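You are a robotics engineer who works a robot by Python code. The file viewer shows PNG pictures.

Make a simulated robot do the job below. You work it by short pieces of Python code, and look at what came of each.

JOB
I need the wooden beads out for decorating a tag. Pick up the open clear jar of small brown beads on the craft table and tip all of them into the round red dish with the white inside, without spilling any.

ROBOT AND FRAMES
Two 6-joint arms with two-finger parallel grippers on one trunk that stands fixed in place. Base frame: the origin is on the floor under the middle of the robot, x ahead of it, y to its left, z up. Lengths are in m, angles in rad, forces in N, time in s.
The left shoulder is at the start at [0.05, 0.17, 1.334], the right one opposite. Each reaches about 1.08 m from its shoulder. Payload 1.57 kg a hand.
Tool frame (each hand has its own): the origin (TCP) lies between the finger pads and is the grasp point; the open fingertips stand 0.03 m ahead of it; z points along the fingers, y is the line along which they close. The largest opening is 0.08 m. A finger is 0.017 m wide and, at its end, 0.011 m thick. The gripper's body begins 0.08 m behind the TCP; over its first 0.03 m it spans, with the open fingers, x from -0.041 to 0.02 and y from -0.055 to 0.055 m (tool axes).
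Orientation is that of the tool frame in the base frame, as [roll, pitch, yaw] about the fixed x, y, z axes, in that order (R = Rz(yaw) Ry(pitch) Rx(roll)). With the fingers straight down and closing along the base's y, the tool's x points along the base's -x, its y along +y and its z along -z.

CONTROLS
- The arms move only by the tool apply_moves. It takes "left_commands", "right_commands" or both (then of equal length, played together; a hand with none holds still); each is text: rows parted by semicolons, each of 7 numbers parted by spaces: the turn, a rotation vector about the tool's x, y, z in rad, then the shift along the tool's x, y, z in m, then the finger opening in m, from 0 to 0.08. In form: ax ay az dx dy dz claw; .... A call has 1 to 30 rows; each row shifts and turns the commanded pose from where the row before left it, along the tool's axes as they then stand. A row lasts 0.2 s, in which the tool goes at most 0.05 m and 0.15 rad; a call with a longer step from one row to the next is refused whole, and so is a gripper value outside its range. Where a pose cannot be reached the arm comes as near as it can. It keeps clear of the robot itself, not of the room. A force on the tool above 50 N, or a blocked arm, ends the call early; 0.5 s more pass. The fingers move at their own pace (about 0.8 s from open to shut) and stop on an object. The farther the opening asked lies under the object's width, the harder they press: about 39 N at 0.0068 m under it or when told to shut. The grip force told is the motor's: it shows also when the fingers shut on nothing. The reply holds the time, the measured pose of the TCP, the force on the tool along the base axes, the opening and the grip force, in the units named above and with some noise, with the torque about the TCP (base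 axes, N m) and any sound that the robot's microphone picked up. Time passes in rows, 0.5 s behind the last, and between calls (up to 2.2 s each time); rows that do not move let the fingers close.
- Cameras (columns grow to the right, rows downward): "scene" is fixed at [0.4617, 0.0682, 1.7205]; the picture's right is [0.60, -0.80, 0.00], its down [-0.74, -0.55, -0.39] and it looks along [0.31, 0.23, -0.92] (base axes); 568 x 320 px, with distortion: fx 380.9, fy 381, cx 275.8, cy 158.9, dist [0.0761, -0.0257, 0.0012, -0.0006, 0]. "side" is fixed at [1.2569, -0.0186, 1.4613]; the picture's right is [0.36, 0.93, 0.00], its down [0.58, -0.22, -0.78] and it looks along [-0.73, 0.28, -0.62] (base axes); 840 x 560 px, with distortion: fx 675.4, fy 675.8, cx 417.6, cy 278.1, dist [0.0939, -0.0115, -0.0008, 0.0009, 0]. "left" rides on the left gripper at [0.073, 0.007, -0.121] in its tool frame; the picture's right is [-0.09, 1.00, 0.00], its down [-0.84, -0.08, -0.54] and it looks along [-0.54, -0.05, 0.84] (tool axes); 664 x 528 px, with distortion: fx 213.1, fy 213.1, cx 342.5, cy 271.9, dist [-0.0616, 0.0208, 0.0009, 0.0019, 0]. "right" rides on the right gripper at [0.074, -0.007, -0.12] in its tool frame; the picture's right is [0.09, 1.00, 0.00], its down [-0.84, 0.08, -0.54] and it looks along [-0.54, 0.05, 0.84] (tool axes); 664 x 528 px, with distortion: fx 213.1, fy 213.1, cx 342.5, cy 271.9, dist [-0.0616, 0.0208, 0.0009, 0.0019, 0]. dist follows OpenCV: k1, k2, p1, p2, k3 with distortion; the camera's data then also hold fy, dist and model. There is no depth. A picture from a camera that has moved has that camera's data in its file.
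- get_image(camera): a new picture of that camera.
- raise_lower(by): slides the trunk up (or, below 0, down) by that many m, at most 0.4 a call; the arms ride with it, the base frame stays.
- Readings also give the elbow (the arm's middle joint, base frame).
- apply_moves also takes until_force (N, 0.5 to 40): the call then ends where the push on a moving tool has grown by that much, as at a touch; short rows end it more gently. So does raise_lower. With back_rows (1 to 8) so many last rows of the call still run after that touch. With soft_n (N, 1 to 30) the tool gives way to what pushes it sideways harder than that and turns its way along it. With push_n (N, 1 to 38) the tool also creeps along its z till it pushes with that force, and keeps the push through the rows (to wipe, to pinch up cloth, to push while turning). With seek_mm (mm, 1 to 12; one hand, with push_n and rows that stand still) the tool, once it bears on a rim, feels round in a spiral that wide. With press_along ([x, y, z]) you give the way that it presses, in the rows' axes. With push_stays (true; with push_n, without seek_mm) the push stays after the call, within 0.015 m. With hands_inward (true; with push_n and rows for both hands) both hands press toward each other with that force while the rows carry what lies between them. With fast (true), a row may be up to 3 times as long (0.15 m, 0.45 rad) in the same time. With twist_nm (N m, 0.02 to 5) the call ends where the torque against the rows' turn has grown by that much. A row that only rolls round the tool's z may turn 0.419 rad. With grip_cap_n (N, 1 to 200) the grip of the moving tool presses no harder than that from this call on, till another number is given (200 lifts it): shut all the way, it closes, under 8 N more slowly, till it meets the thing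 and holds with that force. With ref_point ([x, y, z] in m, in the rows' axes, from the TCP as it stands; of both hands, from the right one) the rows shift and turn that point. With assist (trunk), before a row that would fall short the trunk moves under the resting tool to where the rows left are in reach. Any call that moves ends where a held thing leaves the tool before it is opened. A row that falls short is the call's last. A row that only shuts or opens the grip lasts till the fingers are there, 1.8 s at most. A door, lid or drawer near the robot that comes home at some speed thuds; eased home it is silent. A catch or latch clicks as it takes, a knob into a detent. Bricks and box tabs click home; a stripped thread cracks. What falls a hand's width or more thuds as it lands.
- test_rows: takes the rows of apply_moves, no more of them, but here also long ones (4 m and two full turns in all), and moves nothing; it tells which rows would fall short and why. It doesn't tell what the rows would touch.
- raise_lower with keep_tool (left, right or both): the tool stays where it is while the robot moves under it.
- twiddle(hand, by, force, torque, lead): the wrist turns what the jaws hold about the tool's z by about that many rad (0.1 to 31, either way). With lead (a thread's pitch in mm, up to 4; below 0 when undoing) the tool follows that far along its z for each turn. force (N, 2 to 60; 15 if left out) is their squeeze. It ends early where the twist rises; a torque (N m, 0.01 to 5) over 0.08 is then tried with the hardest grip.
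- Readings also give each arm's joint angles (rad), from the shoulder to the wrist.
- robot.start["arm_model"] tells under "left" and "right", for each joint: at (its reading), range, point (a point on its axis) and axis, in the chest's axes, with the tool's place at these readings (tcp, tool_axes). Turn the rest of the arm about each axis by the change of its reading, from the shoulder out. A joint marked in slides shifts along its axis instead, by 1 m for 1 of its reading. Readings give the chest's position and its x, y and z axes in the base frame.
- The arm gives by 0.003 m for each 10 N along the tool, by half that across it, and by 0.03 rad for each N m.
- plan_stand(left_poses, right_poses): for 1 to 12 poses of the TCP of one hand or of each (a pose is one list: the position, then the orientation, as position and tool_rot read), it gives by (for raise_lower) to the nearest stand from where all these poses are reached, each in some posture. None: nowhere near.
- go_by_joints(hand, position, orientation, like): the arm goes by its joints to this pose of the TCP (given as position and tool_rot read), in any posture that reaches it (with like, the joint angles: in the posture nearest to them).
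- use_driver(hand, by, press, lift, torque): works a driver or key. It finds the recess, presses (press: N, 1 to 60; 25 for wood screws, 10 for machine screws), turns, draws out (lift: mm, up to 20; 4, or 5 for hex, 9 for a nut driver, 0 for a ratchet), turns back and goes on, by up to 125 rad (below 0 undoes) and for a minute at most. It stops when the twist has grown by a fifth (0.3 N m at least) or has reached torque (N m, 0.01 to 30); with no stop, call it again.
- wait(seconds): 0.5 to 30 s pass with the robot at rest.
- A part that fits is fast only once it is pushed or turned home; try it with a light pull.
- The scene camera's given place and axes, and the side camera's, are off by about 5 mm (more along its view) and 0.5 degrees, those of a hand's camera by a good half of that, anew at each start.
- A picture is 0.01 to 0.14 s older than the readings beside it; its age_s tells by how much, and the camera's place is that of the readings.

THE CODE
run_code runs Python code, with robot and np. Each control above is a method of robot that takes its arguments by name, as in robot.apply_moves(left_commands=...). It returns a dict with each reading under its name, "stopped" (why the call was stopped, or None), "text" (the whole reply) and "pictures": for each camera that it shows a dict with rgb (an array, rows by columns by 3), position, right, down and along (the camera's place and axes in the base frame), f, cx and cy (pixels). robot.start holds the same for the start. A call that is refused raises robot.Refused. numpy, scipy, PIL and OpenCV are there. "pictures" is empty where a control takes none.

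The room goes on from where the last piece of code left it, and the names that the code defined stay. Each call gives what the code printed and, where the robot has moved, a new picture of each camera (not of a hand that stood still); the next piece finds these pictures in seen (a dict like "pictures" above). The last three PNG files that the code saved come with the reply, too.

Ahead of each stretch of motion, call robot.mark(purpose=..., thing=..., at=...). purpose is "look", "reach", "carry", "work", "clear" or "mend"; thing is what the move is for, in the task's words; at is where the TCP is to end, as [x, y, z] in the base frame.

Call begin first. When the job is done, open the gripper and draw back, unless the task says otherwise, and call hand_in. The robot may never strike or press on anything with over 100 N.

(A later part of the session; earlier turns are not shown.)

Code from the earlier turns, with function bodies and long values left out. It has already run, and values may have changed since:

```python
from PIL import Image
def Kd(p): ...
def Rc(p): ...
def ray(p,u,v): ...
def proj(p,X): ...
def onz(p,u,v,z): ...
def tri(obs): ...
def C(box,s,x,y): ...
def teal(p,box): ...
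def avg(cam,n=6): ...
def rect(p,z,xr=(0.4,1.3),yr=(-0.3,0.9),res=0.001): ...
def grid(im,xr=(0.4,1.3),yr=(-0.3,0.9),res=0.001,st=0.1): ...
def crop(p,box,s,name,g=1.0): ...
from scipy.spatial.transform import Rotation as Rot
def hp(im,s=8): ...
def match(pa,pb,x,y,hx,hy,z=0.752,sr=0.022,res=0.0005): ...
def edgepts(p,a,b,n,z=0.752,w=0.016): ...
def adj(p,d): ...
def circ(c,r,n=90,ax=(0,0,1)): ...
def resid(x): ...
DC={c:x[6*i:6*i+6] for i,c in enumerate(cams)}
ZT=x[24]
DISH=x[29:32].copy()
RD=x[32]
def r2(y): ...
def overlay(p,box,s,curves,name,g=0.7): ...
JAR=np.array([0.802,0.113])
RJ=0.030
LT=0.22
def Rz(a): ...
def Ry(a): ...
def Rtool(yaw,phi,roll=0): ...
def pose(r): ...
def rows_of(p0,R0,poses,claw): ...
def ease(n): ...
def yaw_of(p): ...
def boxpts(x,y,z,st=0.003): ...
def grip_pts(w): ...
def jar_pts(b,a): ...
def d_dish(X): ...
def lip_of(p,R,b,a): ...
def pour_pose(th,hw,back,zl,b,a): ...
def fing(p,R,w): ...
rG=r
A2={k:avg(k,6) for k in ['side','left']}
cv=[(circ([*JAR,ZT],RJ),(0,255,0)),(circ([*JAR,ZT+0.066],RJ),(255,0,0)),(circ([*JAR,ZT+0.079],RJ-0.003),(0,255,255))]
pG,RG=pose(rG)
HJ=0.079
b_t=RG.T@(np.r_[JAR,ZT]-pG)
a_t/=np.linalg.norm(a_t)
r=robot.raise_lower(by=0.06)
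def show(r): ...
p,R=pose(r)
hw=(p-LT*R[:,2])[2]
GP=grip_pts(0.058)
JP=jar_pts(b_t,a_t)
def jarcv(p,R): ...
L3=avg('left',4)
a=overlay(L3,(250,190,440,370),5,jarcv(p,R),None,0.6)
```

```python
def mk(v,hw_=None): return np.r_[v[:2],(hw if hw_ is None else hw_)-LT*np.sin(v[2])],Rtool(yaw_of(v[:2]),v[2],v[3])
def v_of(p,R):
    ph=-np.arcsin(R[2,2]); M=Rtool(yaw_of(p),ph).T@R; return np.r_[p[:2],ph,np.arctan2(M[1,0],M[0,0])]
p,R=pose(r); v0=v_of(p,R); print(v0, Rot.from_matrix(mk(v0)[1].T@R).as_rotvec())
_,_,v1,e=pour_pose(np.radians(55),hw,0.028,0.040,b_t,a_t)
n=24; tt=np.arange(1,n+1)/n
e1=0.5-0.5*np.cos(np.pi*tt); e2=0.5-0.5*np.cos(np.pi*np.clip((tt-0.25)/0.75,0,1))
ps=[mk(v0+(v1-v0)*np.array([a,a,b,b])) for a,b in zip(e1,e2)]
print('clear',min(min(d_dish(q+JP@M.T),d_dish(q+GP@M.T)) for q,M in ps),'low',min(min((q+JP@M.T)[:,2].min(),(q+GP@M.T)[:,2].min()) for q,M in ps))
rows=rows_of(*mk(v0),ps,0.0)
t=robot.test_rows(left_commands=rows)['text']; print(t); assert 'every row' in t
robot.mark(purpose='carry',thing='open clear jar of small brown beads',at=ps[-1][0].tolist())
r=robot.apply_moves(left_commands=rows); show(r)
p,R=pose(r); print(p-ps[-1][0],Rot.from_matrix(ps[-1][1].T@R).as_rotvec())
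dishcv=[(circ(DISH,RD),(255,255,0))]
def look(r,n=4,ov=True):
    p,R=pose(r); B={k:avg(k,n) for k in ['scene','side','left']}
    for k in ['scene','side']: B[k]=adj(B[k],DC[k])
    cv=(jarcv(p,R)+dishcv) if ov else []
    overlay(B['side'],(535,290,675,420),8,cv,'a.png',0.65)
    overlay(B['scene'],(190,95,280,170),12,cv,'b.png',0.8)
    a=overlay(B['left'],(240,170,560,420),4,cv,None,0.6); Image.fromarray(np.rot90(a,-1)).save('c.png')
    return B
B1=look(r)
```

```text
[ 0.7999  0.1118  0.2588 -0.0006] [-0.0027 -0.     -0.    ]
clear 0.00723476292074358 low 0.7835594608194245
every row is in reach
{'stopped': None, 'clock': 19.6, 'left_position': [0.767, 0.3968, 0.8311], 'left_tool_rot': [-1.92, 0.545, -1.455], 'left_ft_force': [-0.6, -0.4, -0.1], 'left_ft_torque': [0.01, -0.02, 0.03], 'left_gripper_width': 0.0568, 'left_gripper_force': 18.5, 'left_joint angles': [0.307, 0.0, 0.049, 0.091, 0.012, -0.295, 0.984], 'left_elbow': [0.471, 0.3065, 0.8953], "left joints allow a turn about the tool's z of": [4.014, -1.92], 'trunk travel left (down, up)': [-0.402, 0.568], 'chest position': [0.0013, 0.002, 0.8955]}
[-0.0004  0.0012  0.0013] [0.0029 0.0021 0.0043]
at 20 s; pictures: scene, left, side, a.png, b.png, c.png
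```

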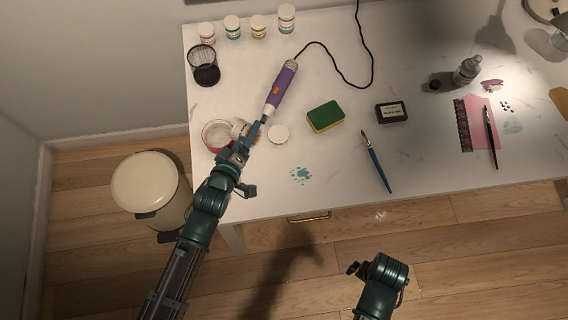

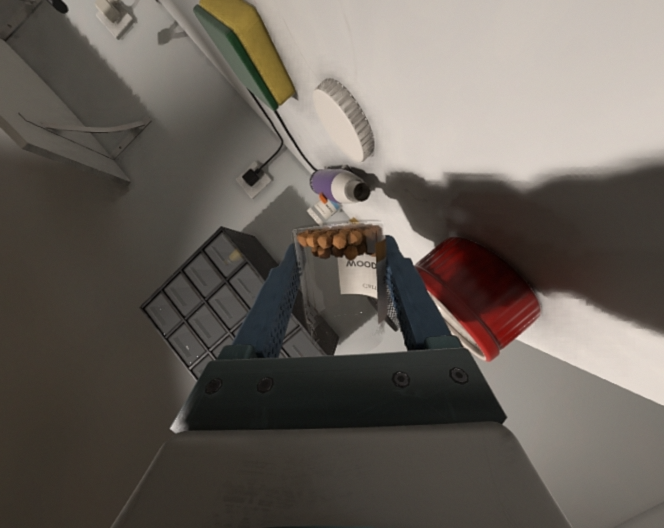

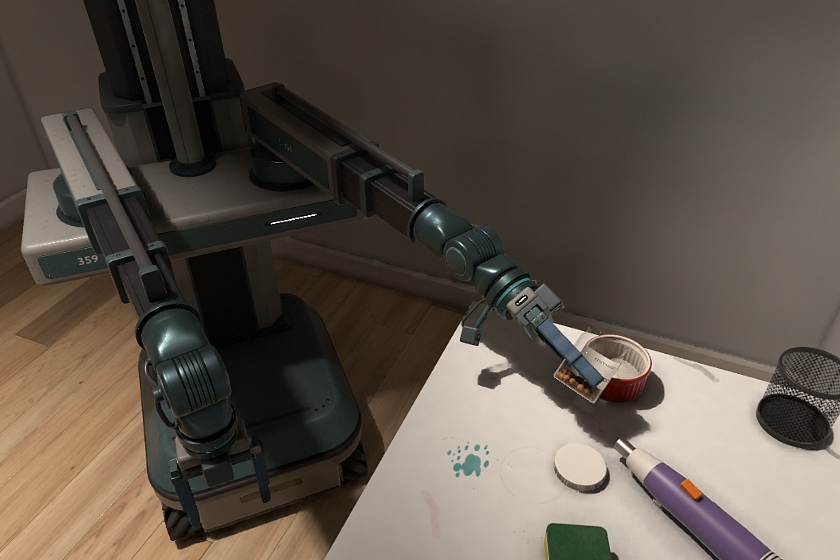

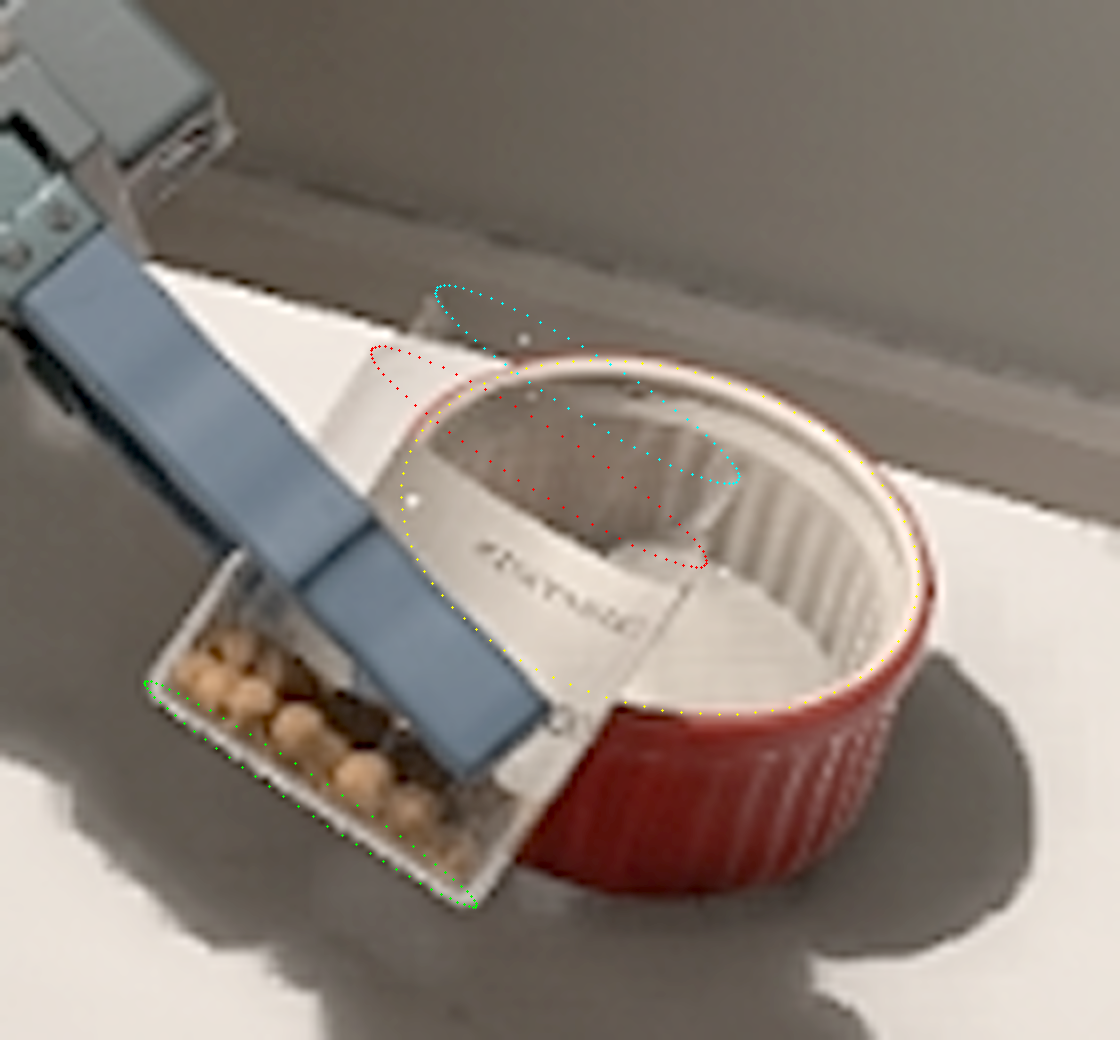

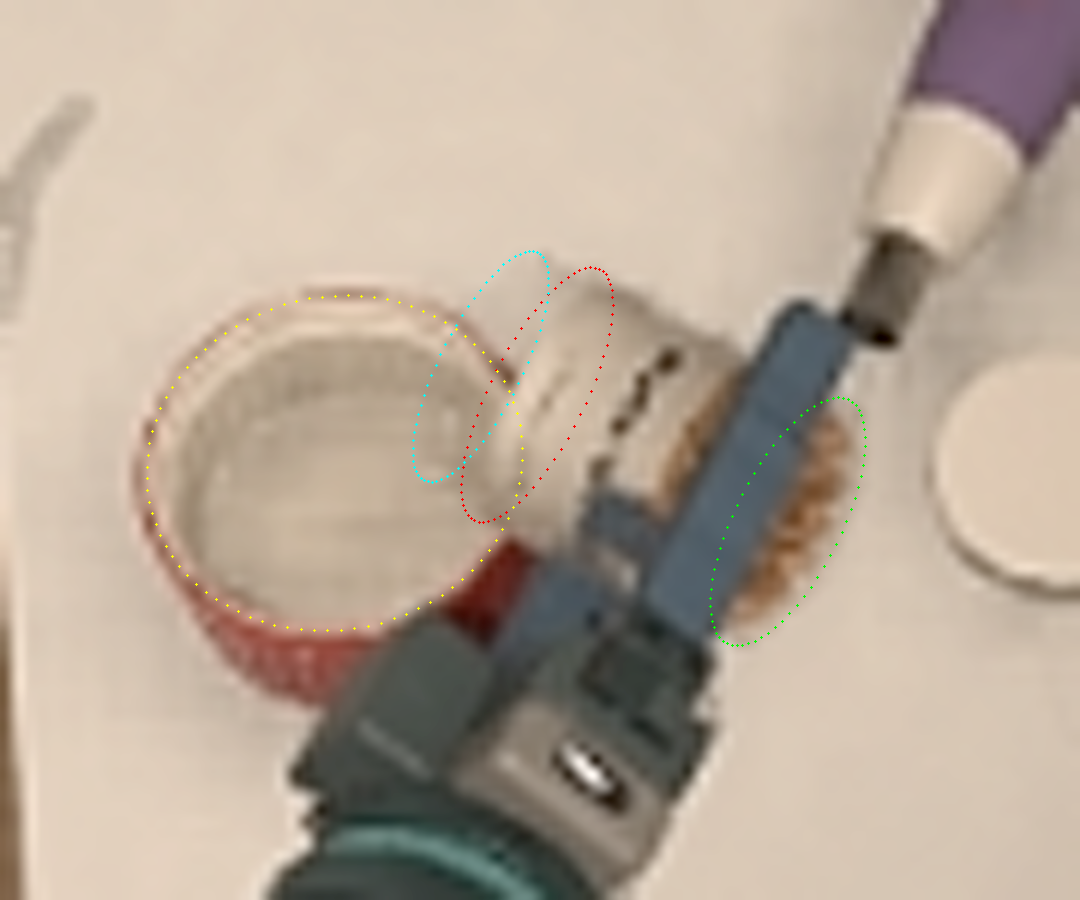

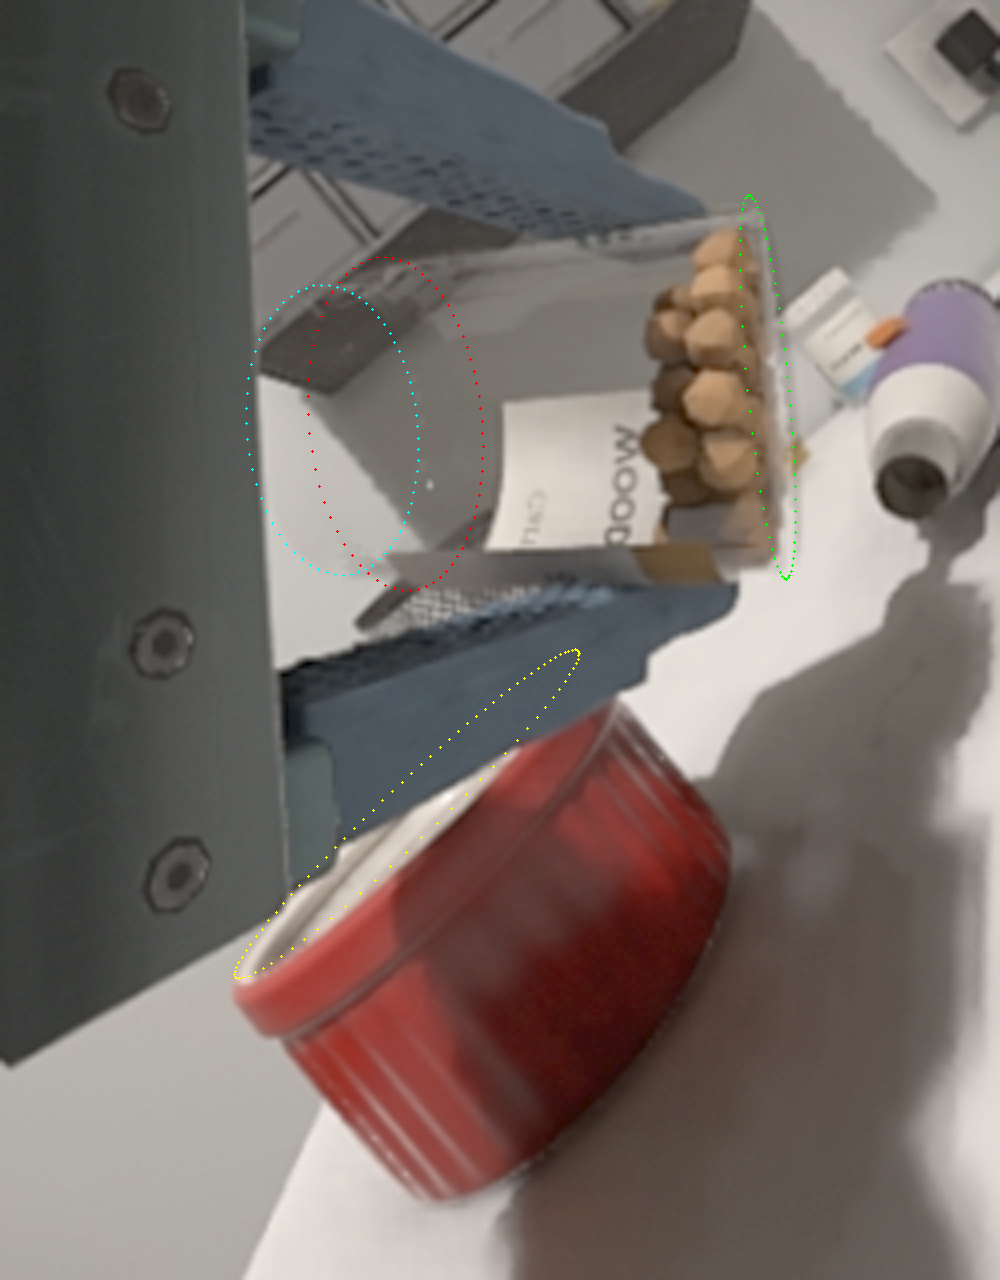

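```python
from scipy.interpolate import PchipInterpolator as PI
TH=[55,65,75,85,90,100,110,120,130,140,148]
fb=PI(TH,[0.028,0.022,0.019,0.0175,0.017,0.017,0.016,0.015,0.014,0.014,0.014])
fz=PI(TH,[0.040,0.028,0.020,0.014,0.0115,0.0075,0.003,-0.001,-0.005,-0.009,-0.011])
def pour_rows(r,ths):
    v0=v_of(*pose(r)); p,R=pose(r); h=(p-LT*R[:,2])[2]
    ps=[pour_pose(np.radians(t),h,float(fb(t)),float(fz(t)),b_t,a_t)[:2] for t in ths]
    print('clear %.4f'%min(min(d_dish(q+JP@M.T),d_dish(q+GP@M.T)) for q,M in ps))
    return rows_of(p,R,ps,0.0),ps
def ramp(a,b,n,k=3):
    w=np.minimum(np.minimum(np.arange(1,n+1),np.arange(n,0,-1)),k).astype(float); return a+(b-a)*np.cumsum(w)/w.sum()
def state(r):
    p,R=pose(r); l,A=lip_of(p,R,b_t,a_t); print('tilt %.1f'%np.degrees(np.arccos(A[2])),'lip-dish',l-DISH,'clear %.4f'%d_dish(p+JP@R.T))
rows,ps=pour_rows(r,ramp(55,85,22))
t=robot.test_rows(left_commands=rows)['text']; print(t); assert 'every row' in t
robot.mark(purpose='work',thing='tip the beads from the jar into the round red dish',at=ps[-1][0].tolist())
r=robot.apply_moves(left_commands=rows); show(r); state(r)
B2=look(r,2)
```

```text
clear 0.0066
every row is in reach
{'stopped': None, 'clock': 24.4, 'left_position': [0.7715, 0.4124, 0.8337], 'left_tool_rot': [-1.855, 0.014, -1.245], 'left_ft_force': [-0.2, 0.4, -0.8], 'left_ft_torque': [0.01, -0.02, 0.03], 'left_gripper_width': 0.0568, 'left_gripper_force': 18.8, 'left_joint angles': [0.323, 0.0, 0.054, 0.096, -0.016, -0.281, 1.574], 'left_elbow': [0.4763, 0.3131, 0.9005], "left joints allow a turn about the tool's z of": [4.538, -1.396], 'trunk travel left (down, up)': [-0.402, 0.568], 'chest position': [0.0013, 0.002, 0.8955]}
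tilt 85.1 lip-dish [ 0.0091 -0.0155  0.0138] clear 0.0065
at 25 s; pictures: scene, left, side, a.png, b.png, c.png
```

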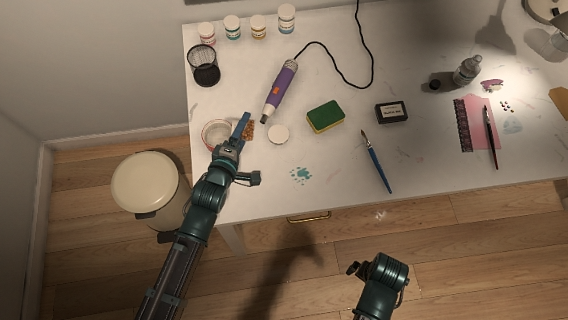

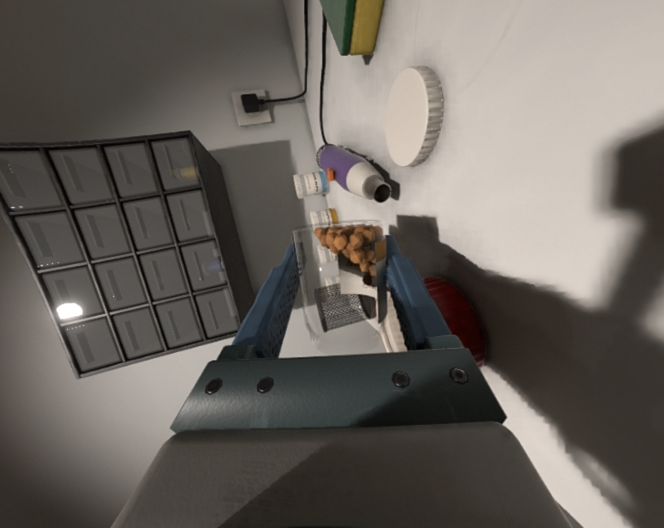

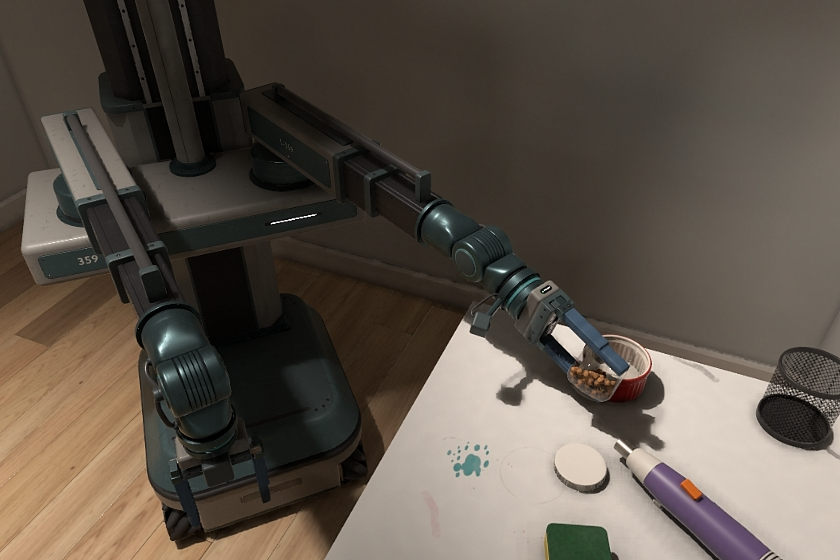

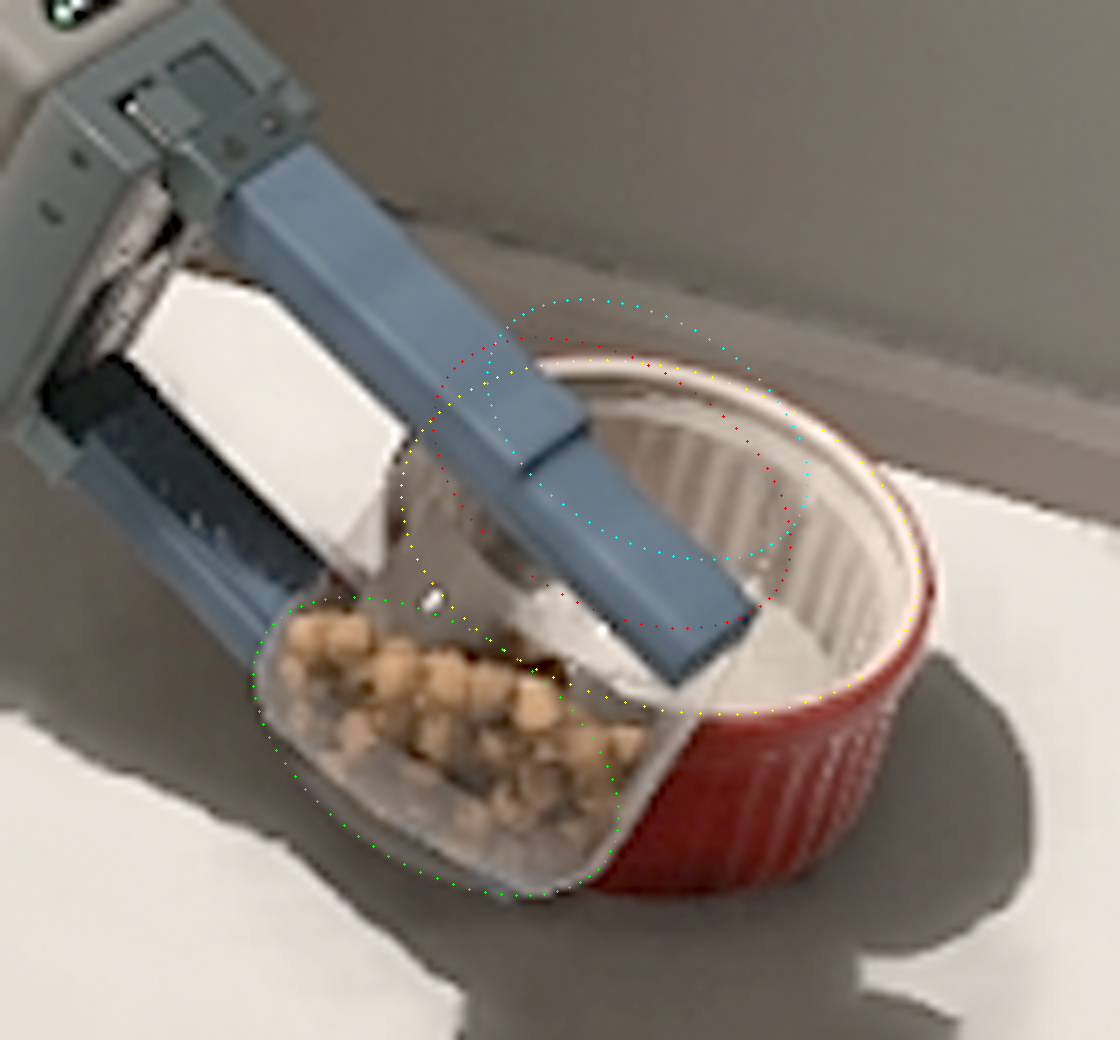

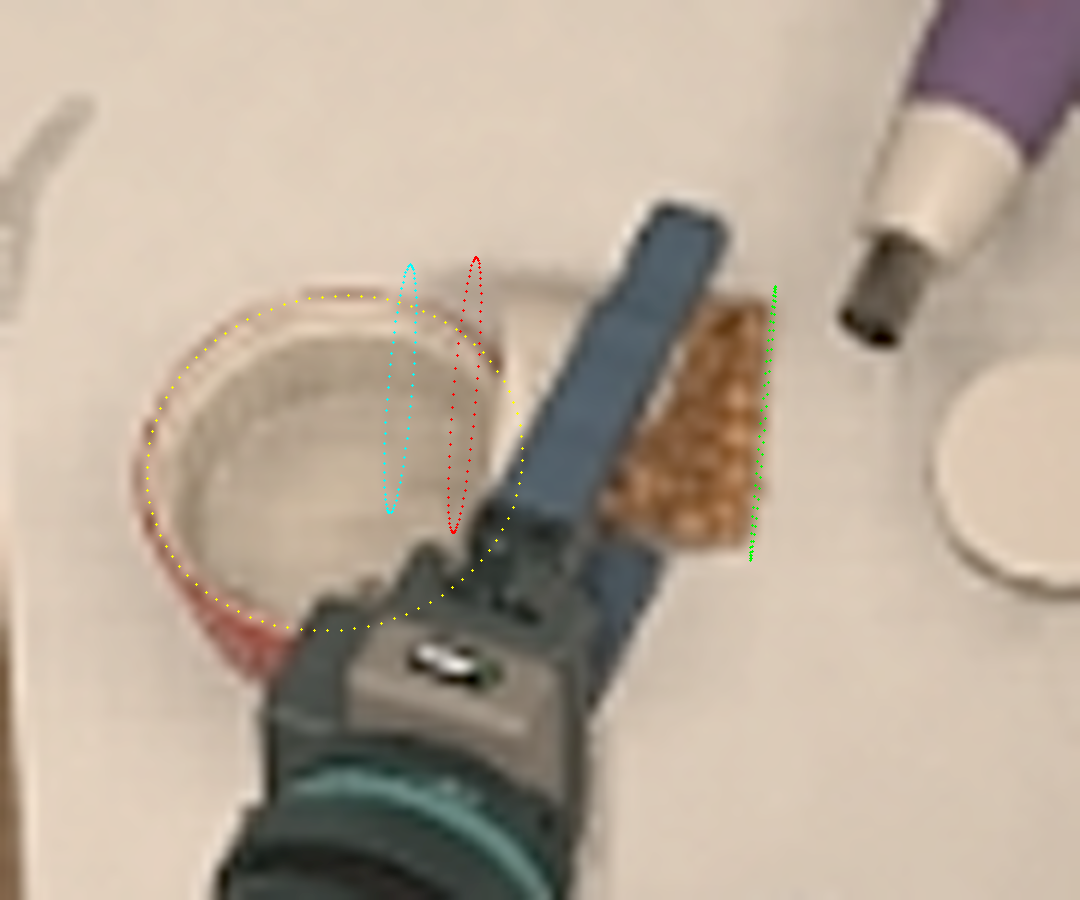

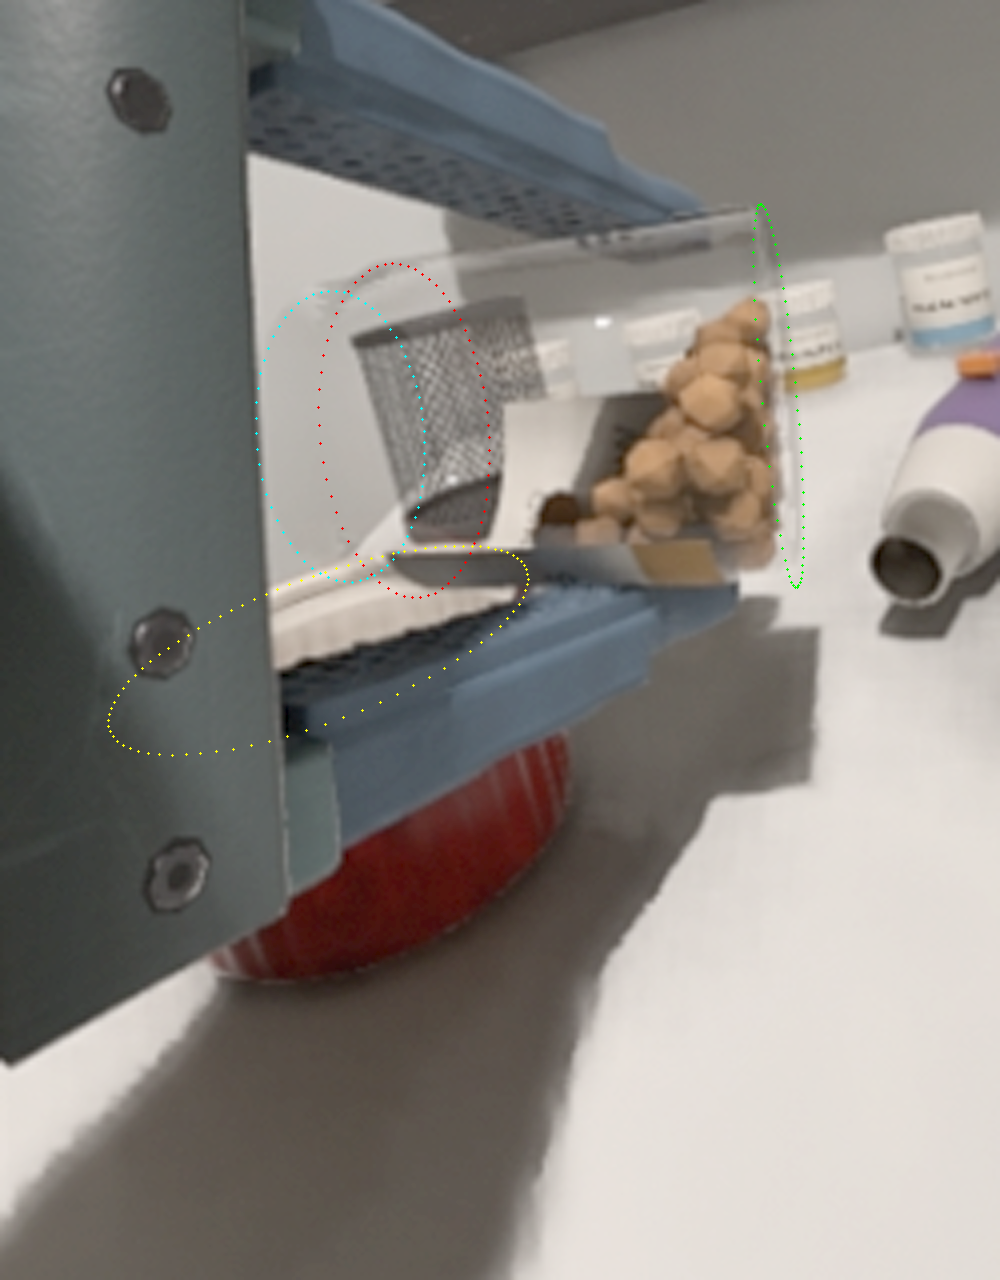

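```python
fb=PI(TH,[0.028,0.022,0.019,0.0175,0.016,0.015,0.0145,0.014,0.014,0.014,0.014])
rows,ps=pour_rows(r,ramp(85,115,28))
t=robot.test_rows(left_commands=rows)['text']; print(t); assert 'every row' in t
robot.mark(purpose='work',thing='tip the beads from the jar into the round red dish',at=ps[-1][0].tolist())
r=robot.apply_moves(left_commands=rows); show(r); state(r)
B3=look(r,2)
```

```text
clear 0.0062
every row is in reach
{'stopped': None, 'clock': 31.0, 'left_position': [0.7702, 0.4373, 0.8451], 'left_tool_rot': [-1.834, -0.519, -1.083], 'left_ft_force': [-0.2, 1.1, -1.0], 'left_ft_torque': [0.06, 0.01, -0.03], 'left_gripper_width': 0.0568, 'left_gripper_force': 18.7, 'left_joint angles': [0.356, 0.0, 0.056, 0.096, 0.003, -0.227, 2.101], 'left_elbow': [0.4751, 0.3302, 0.8968], "left joints allow a turn about the tool's z of": [5.061, -0.873], 'trunk travel left (down, up)': [-0.402, 0.568], 'chest position': [0.0013, 0.002, 0.8955]}
tilt 114.9 lip-dish [ 0.0117 -0.0095  0.0009] clear 0.0059
at 32 s; pictures: scene, left, side, a.png, b.png, c.png
```

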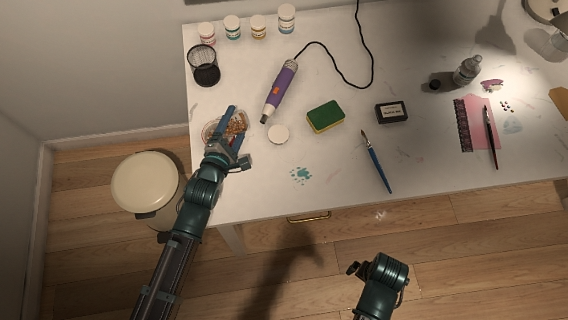

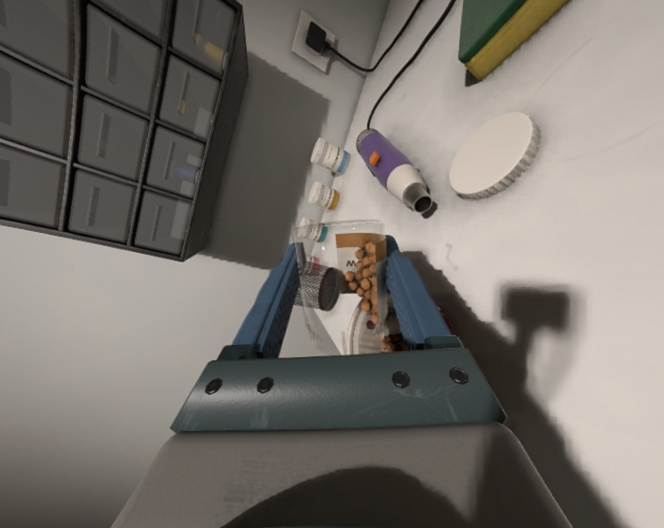

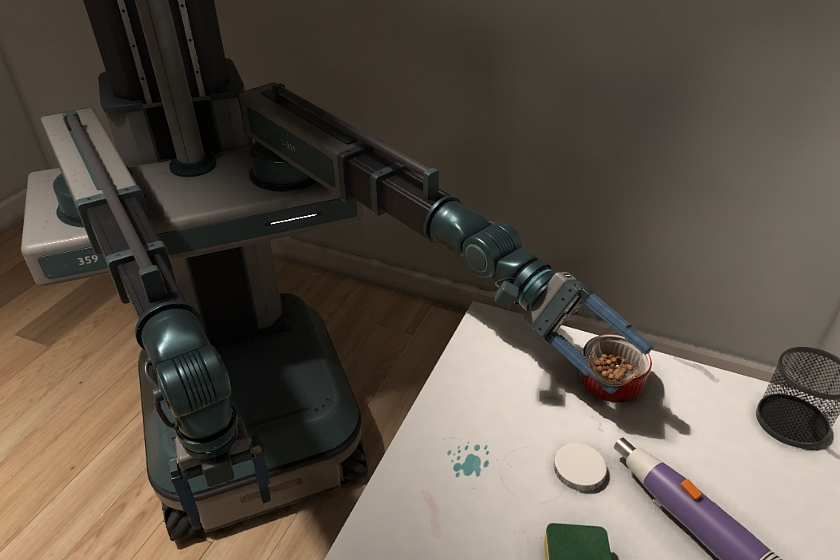

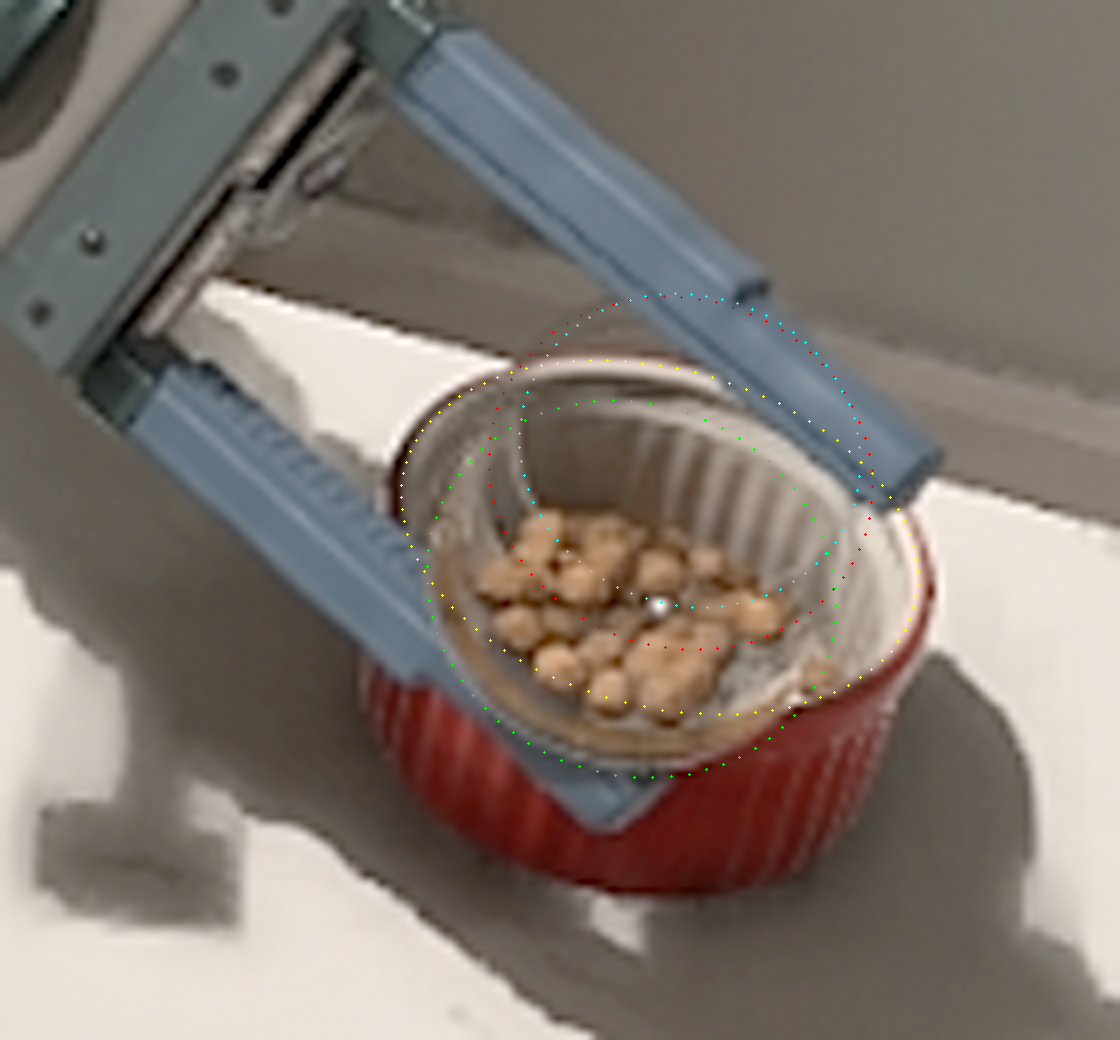

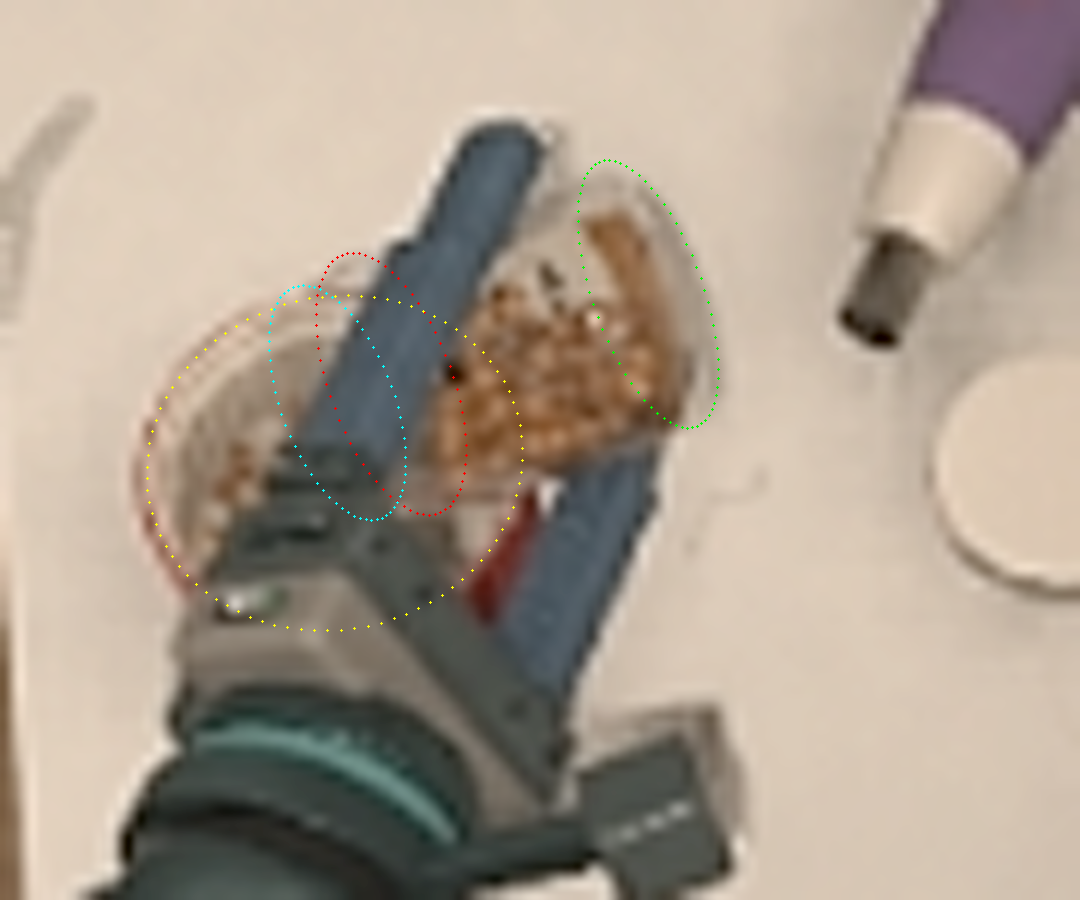

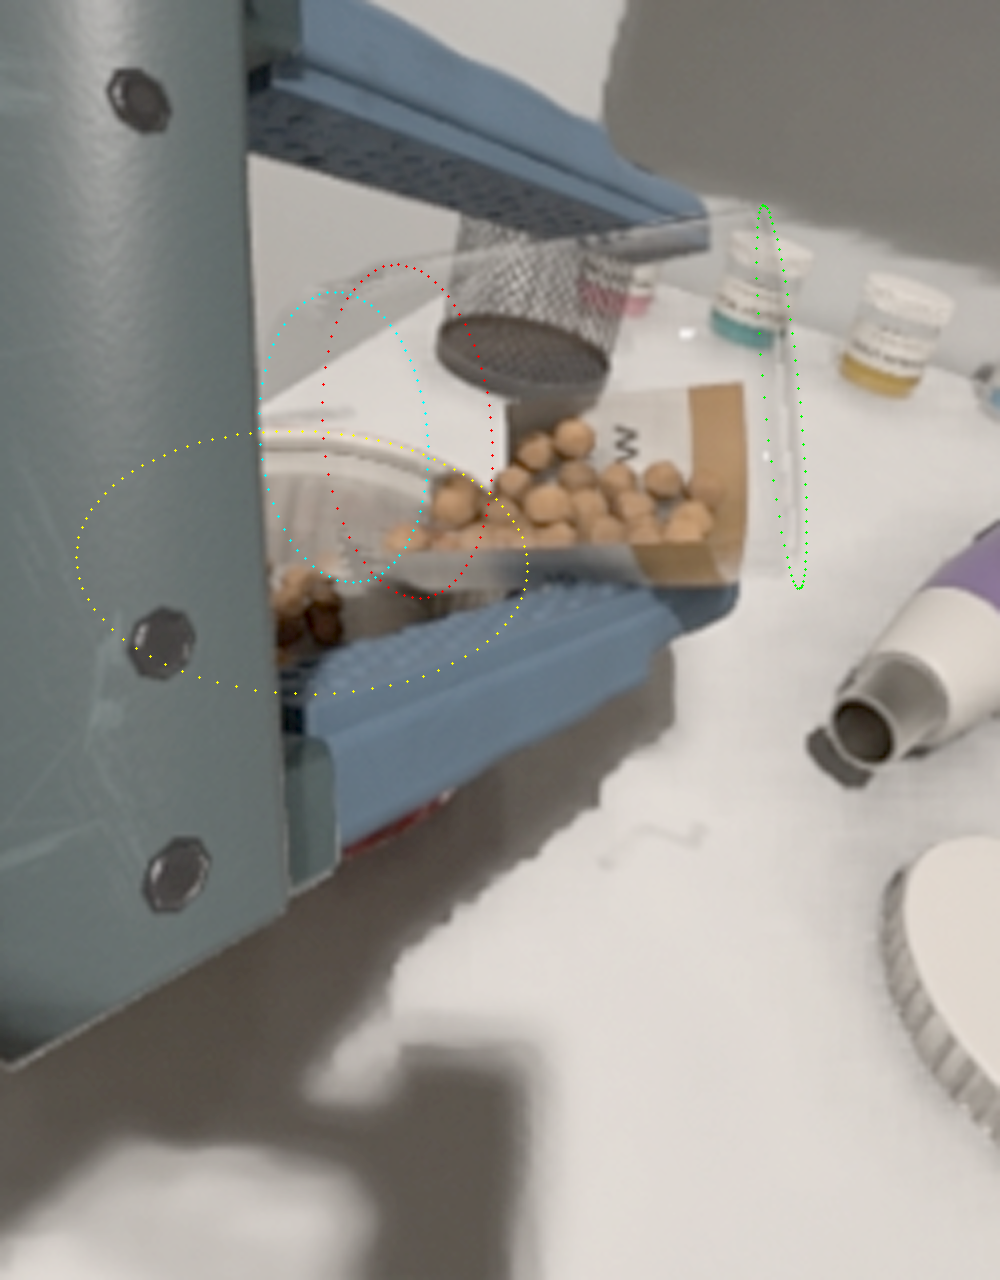

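```python
fz=PI(TH,[0.040,0.028,0.020,0.014,0.0115,0.0075,0.003,-0.001,-0.004,-0.006,-0.007])
rows,ps=pour_rows(r,ramp(115,142,28))
t=robot.test_rows(left_commands=rows)['text']; print(t); assert 'every row' in t
robot.mark(purpose='work',thing='tip the beads from the jar into the round red dish',at=ps[-1][0].tolist())
r=robot.apply_moves(left_commands=rows); show(r); state(r)
B4=look(r,3,False)
```

```text
clear 0.0064
every row is in reach
{'stopped': None, 'clock': 38.7, 'left_position': [0.7558, 0.4638, 0.8497], 'left_tool_rot': [-1.999, -1.051, -0.804], 'left_ft_force': [-0.5, -0.3, 0.1], 'left_ft_torque': [-0.05, -0.02, -0.02], 'left_gripper_width': 0.0568, 'left_gripper_force': 18.6, 'left_joint angles': [0.394, 0.0, 0.054, 0.094, 0.014, -0.206, 2.648], 'left_elbow': [0.4655, 0.3428, 0.8968], "left joints allow a turn about the tool's z of": [5.76, -0.349], 'trunk travel left (down, up)': [-0.402, 0.568], 'chest position': [0.0013, 0.0021, 0.8955]}
tilt 141.8 lip-dish [ 0.0113 -0.0046 -0.0065] clear 0.0121
at 39 s; pictures: scene, left, side, a.png, b.png, c.png
```

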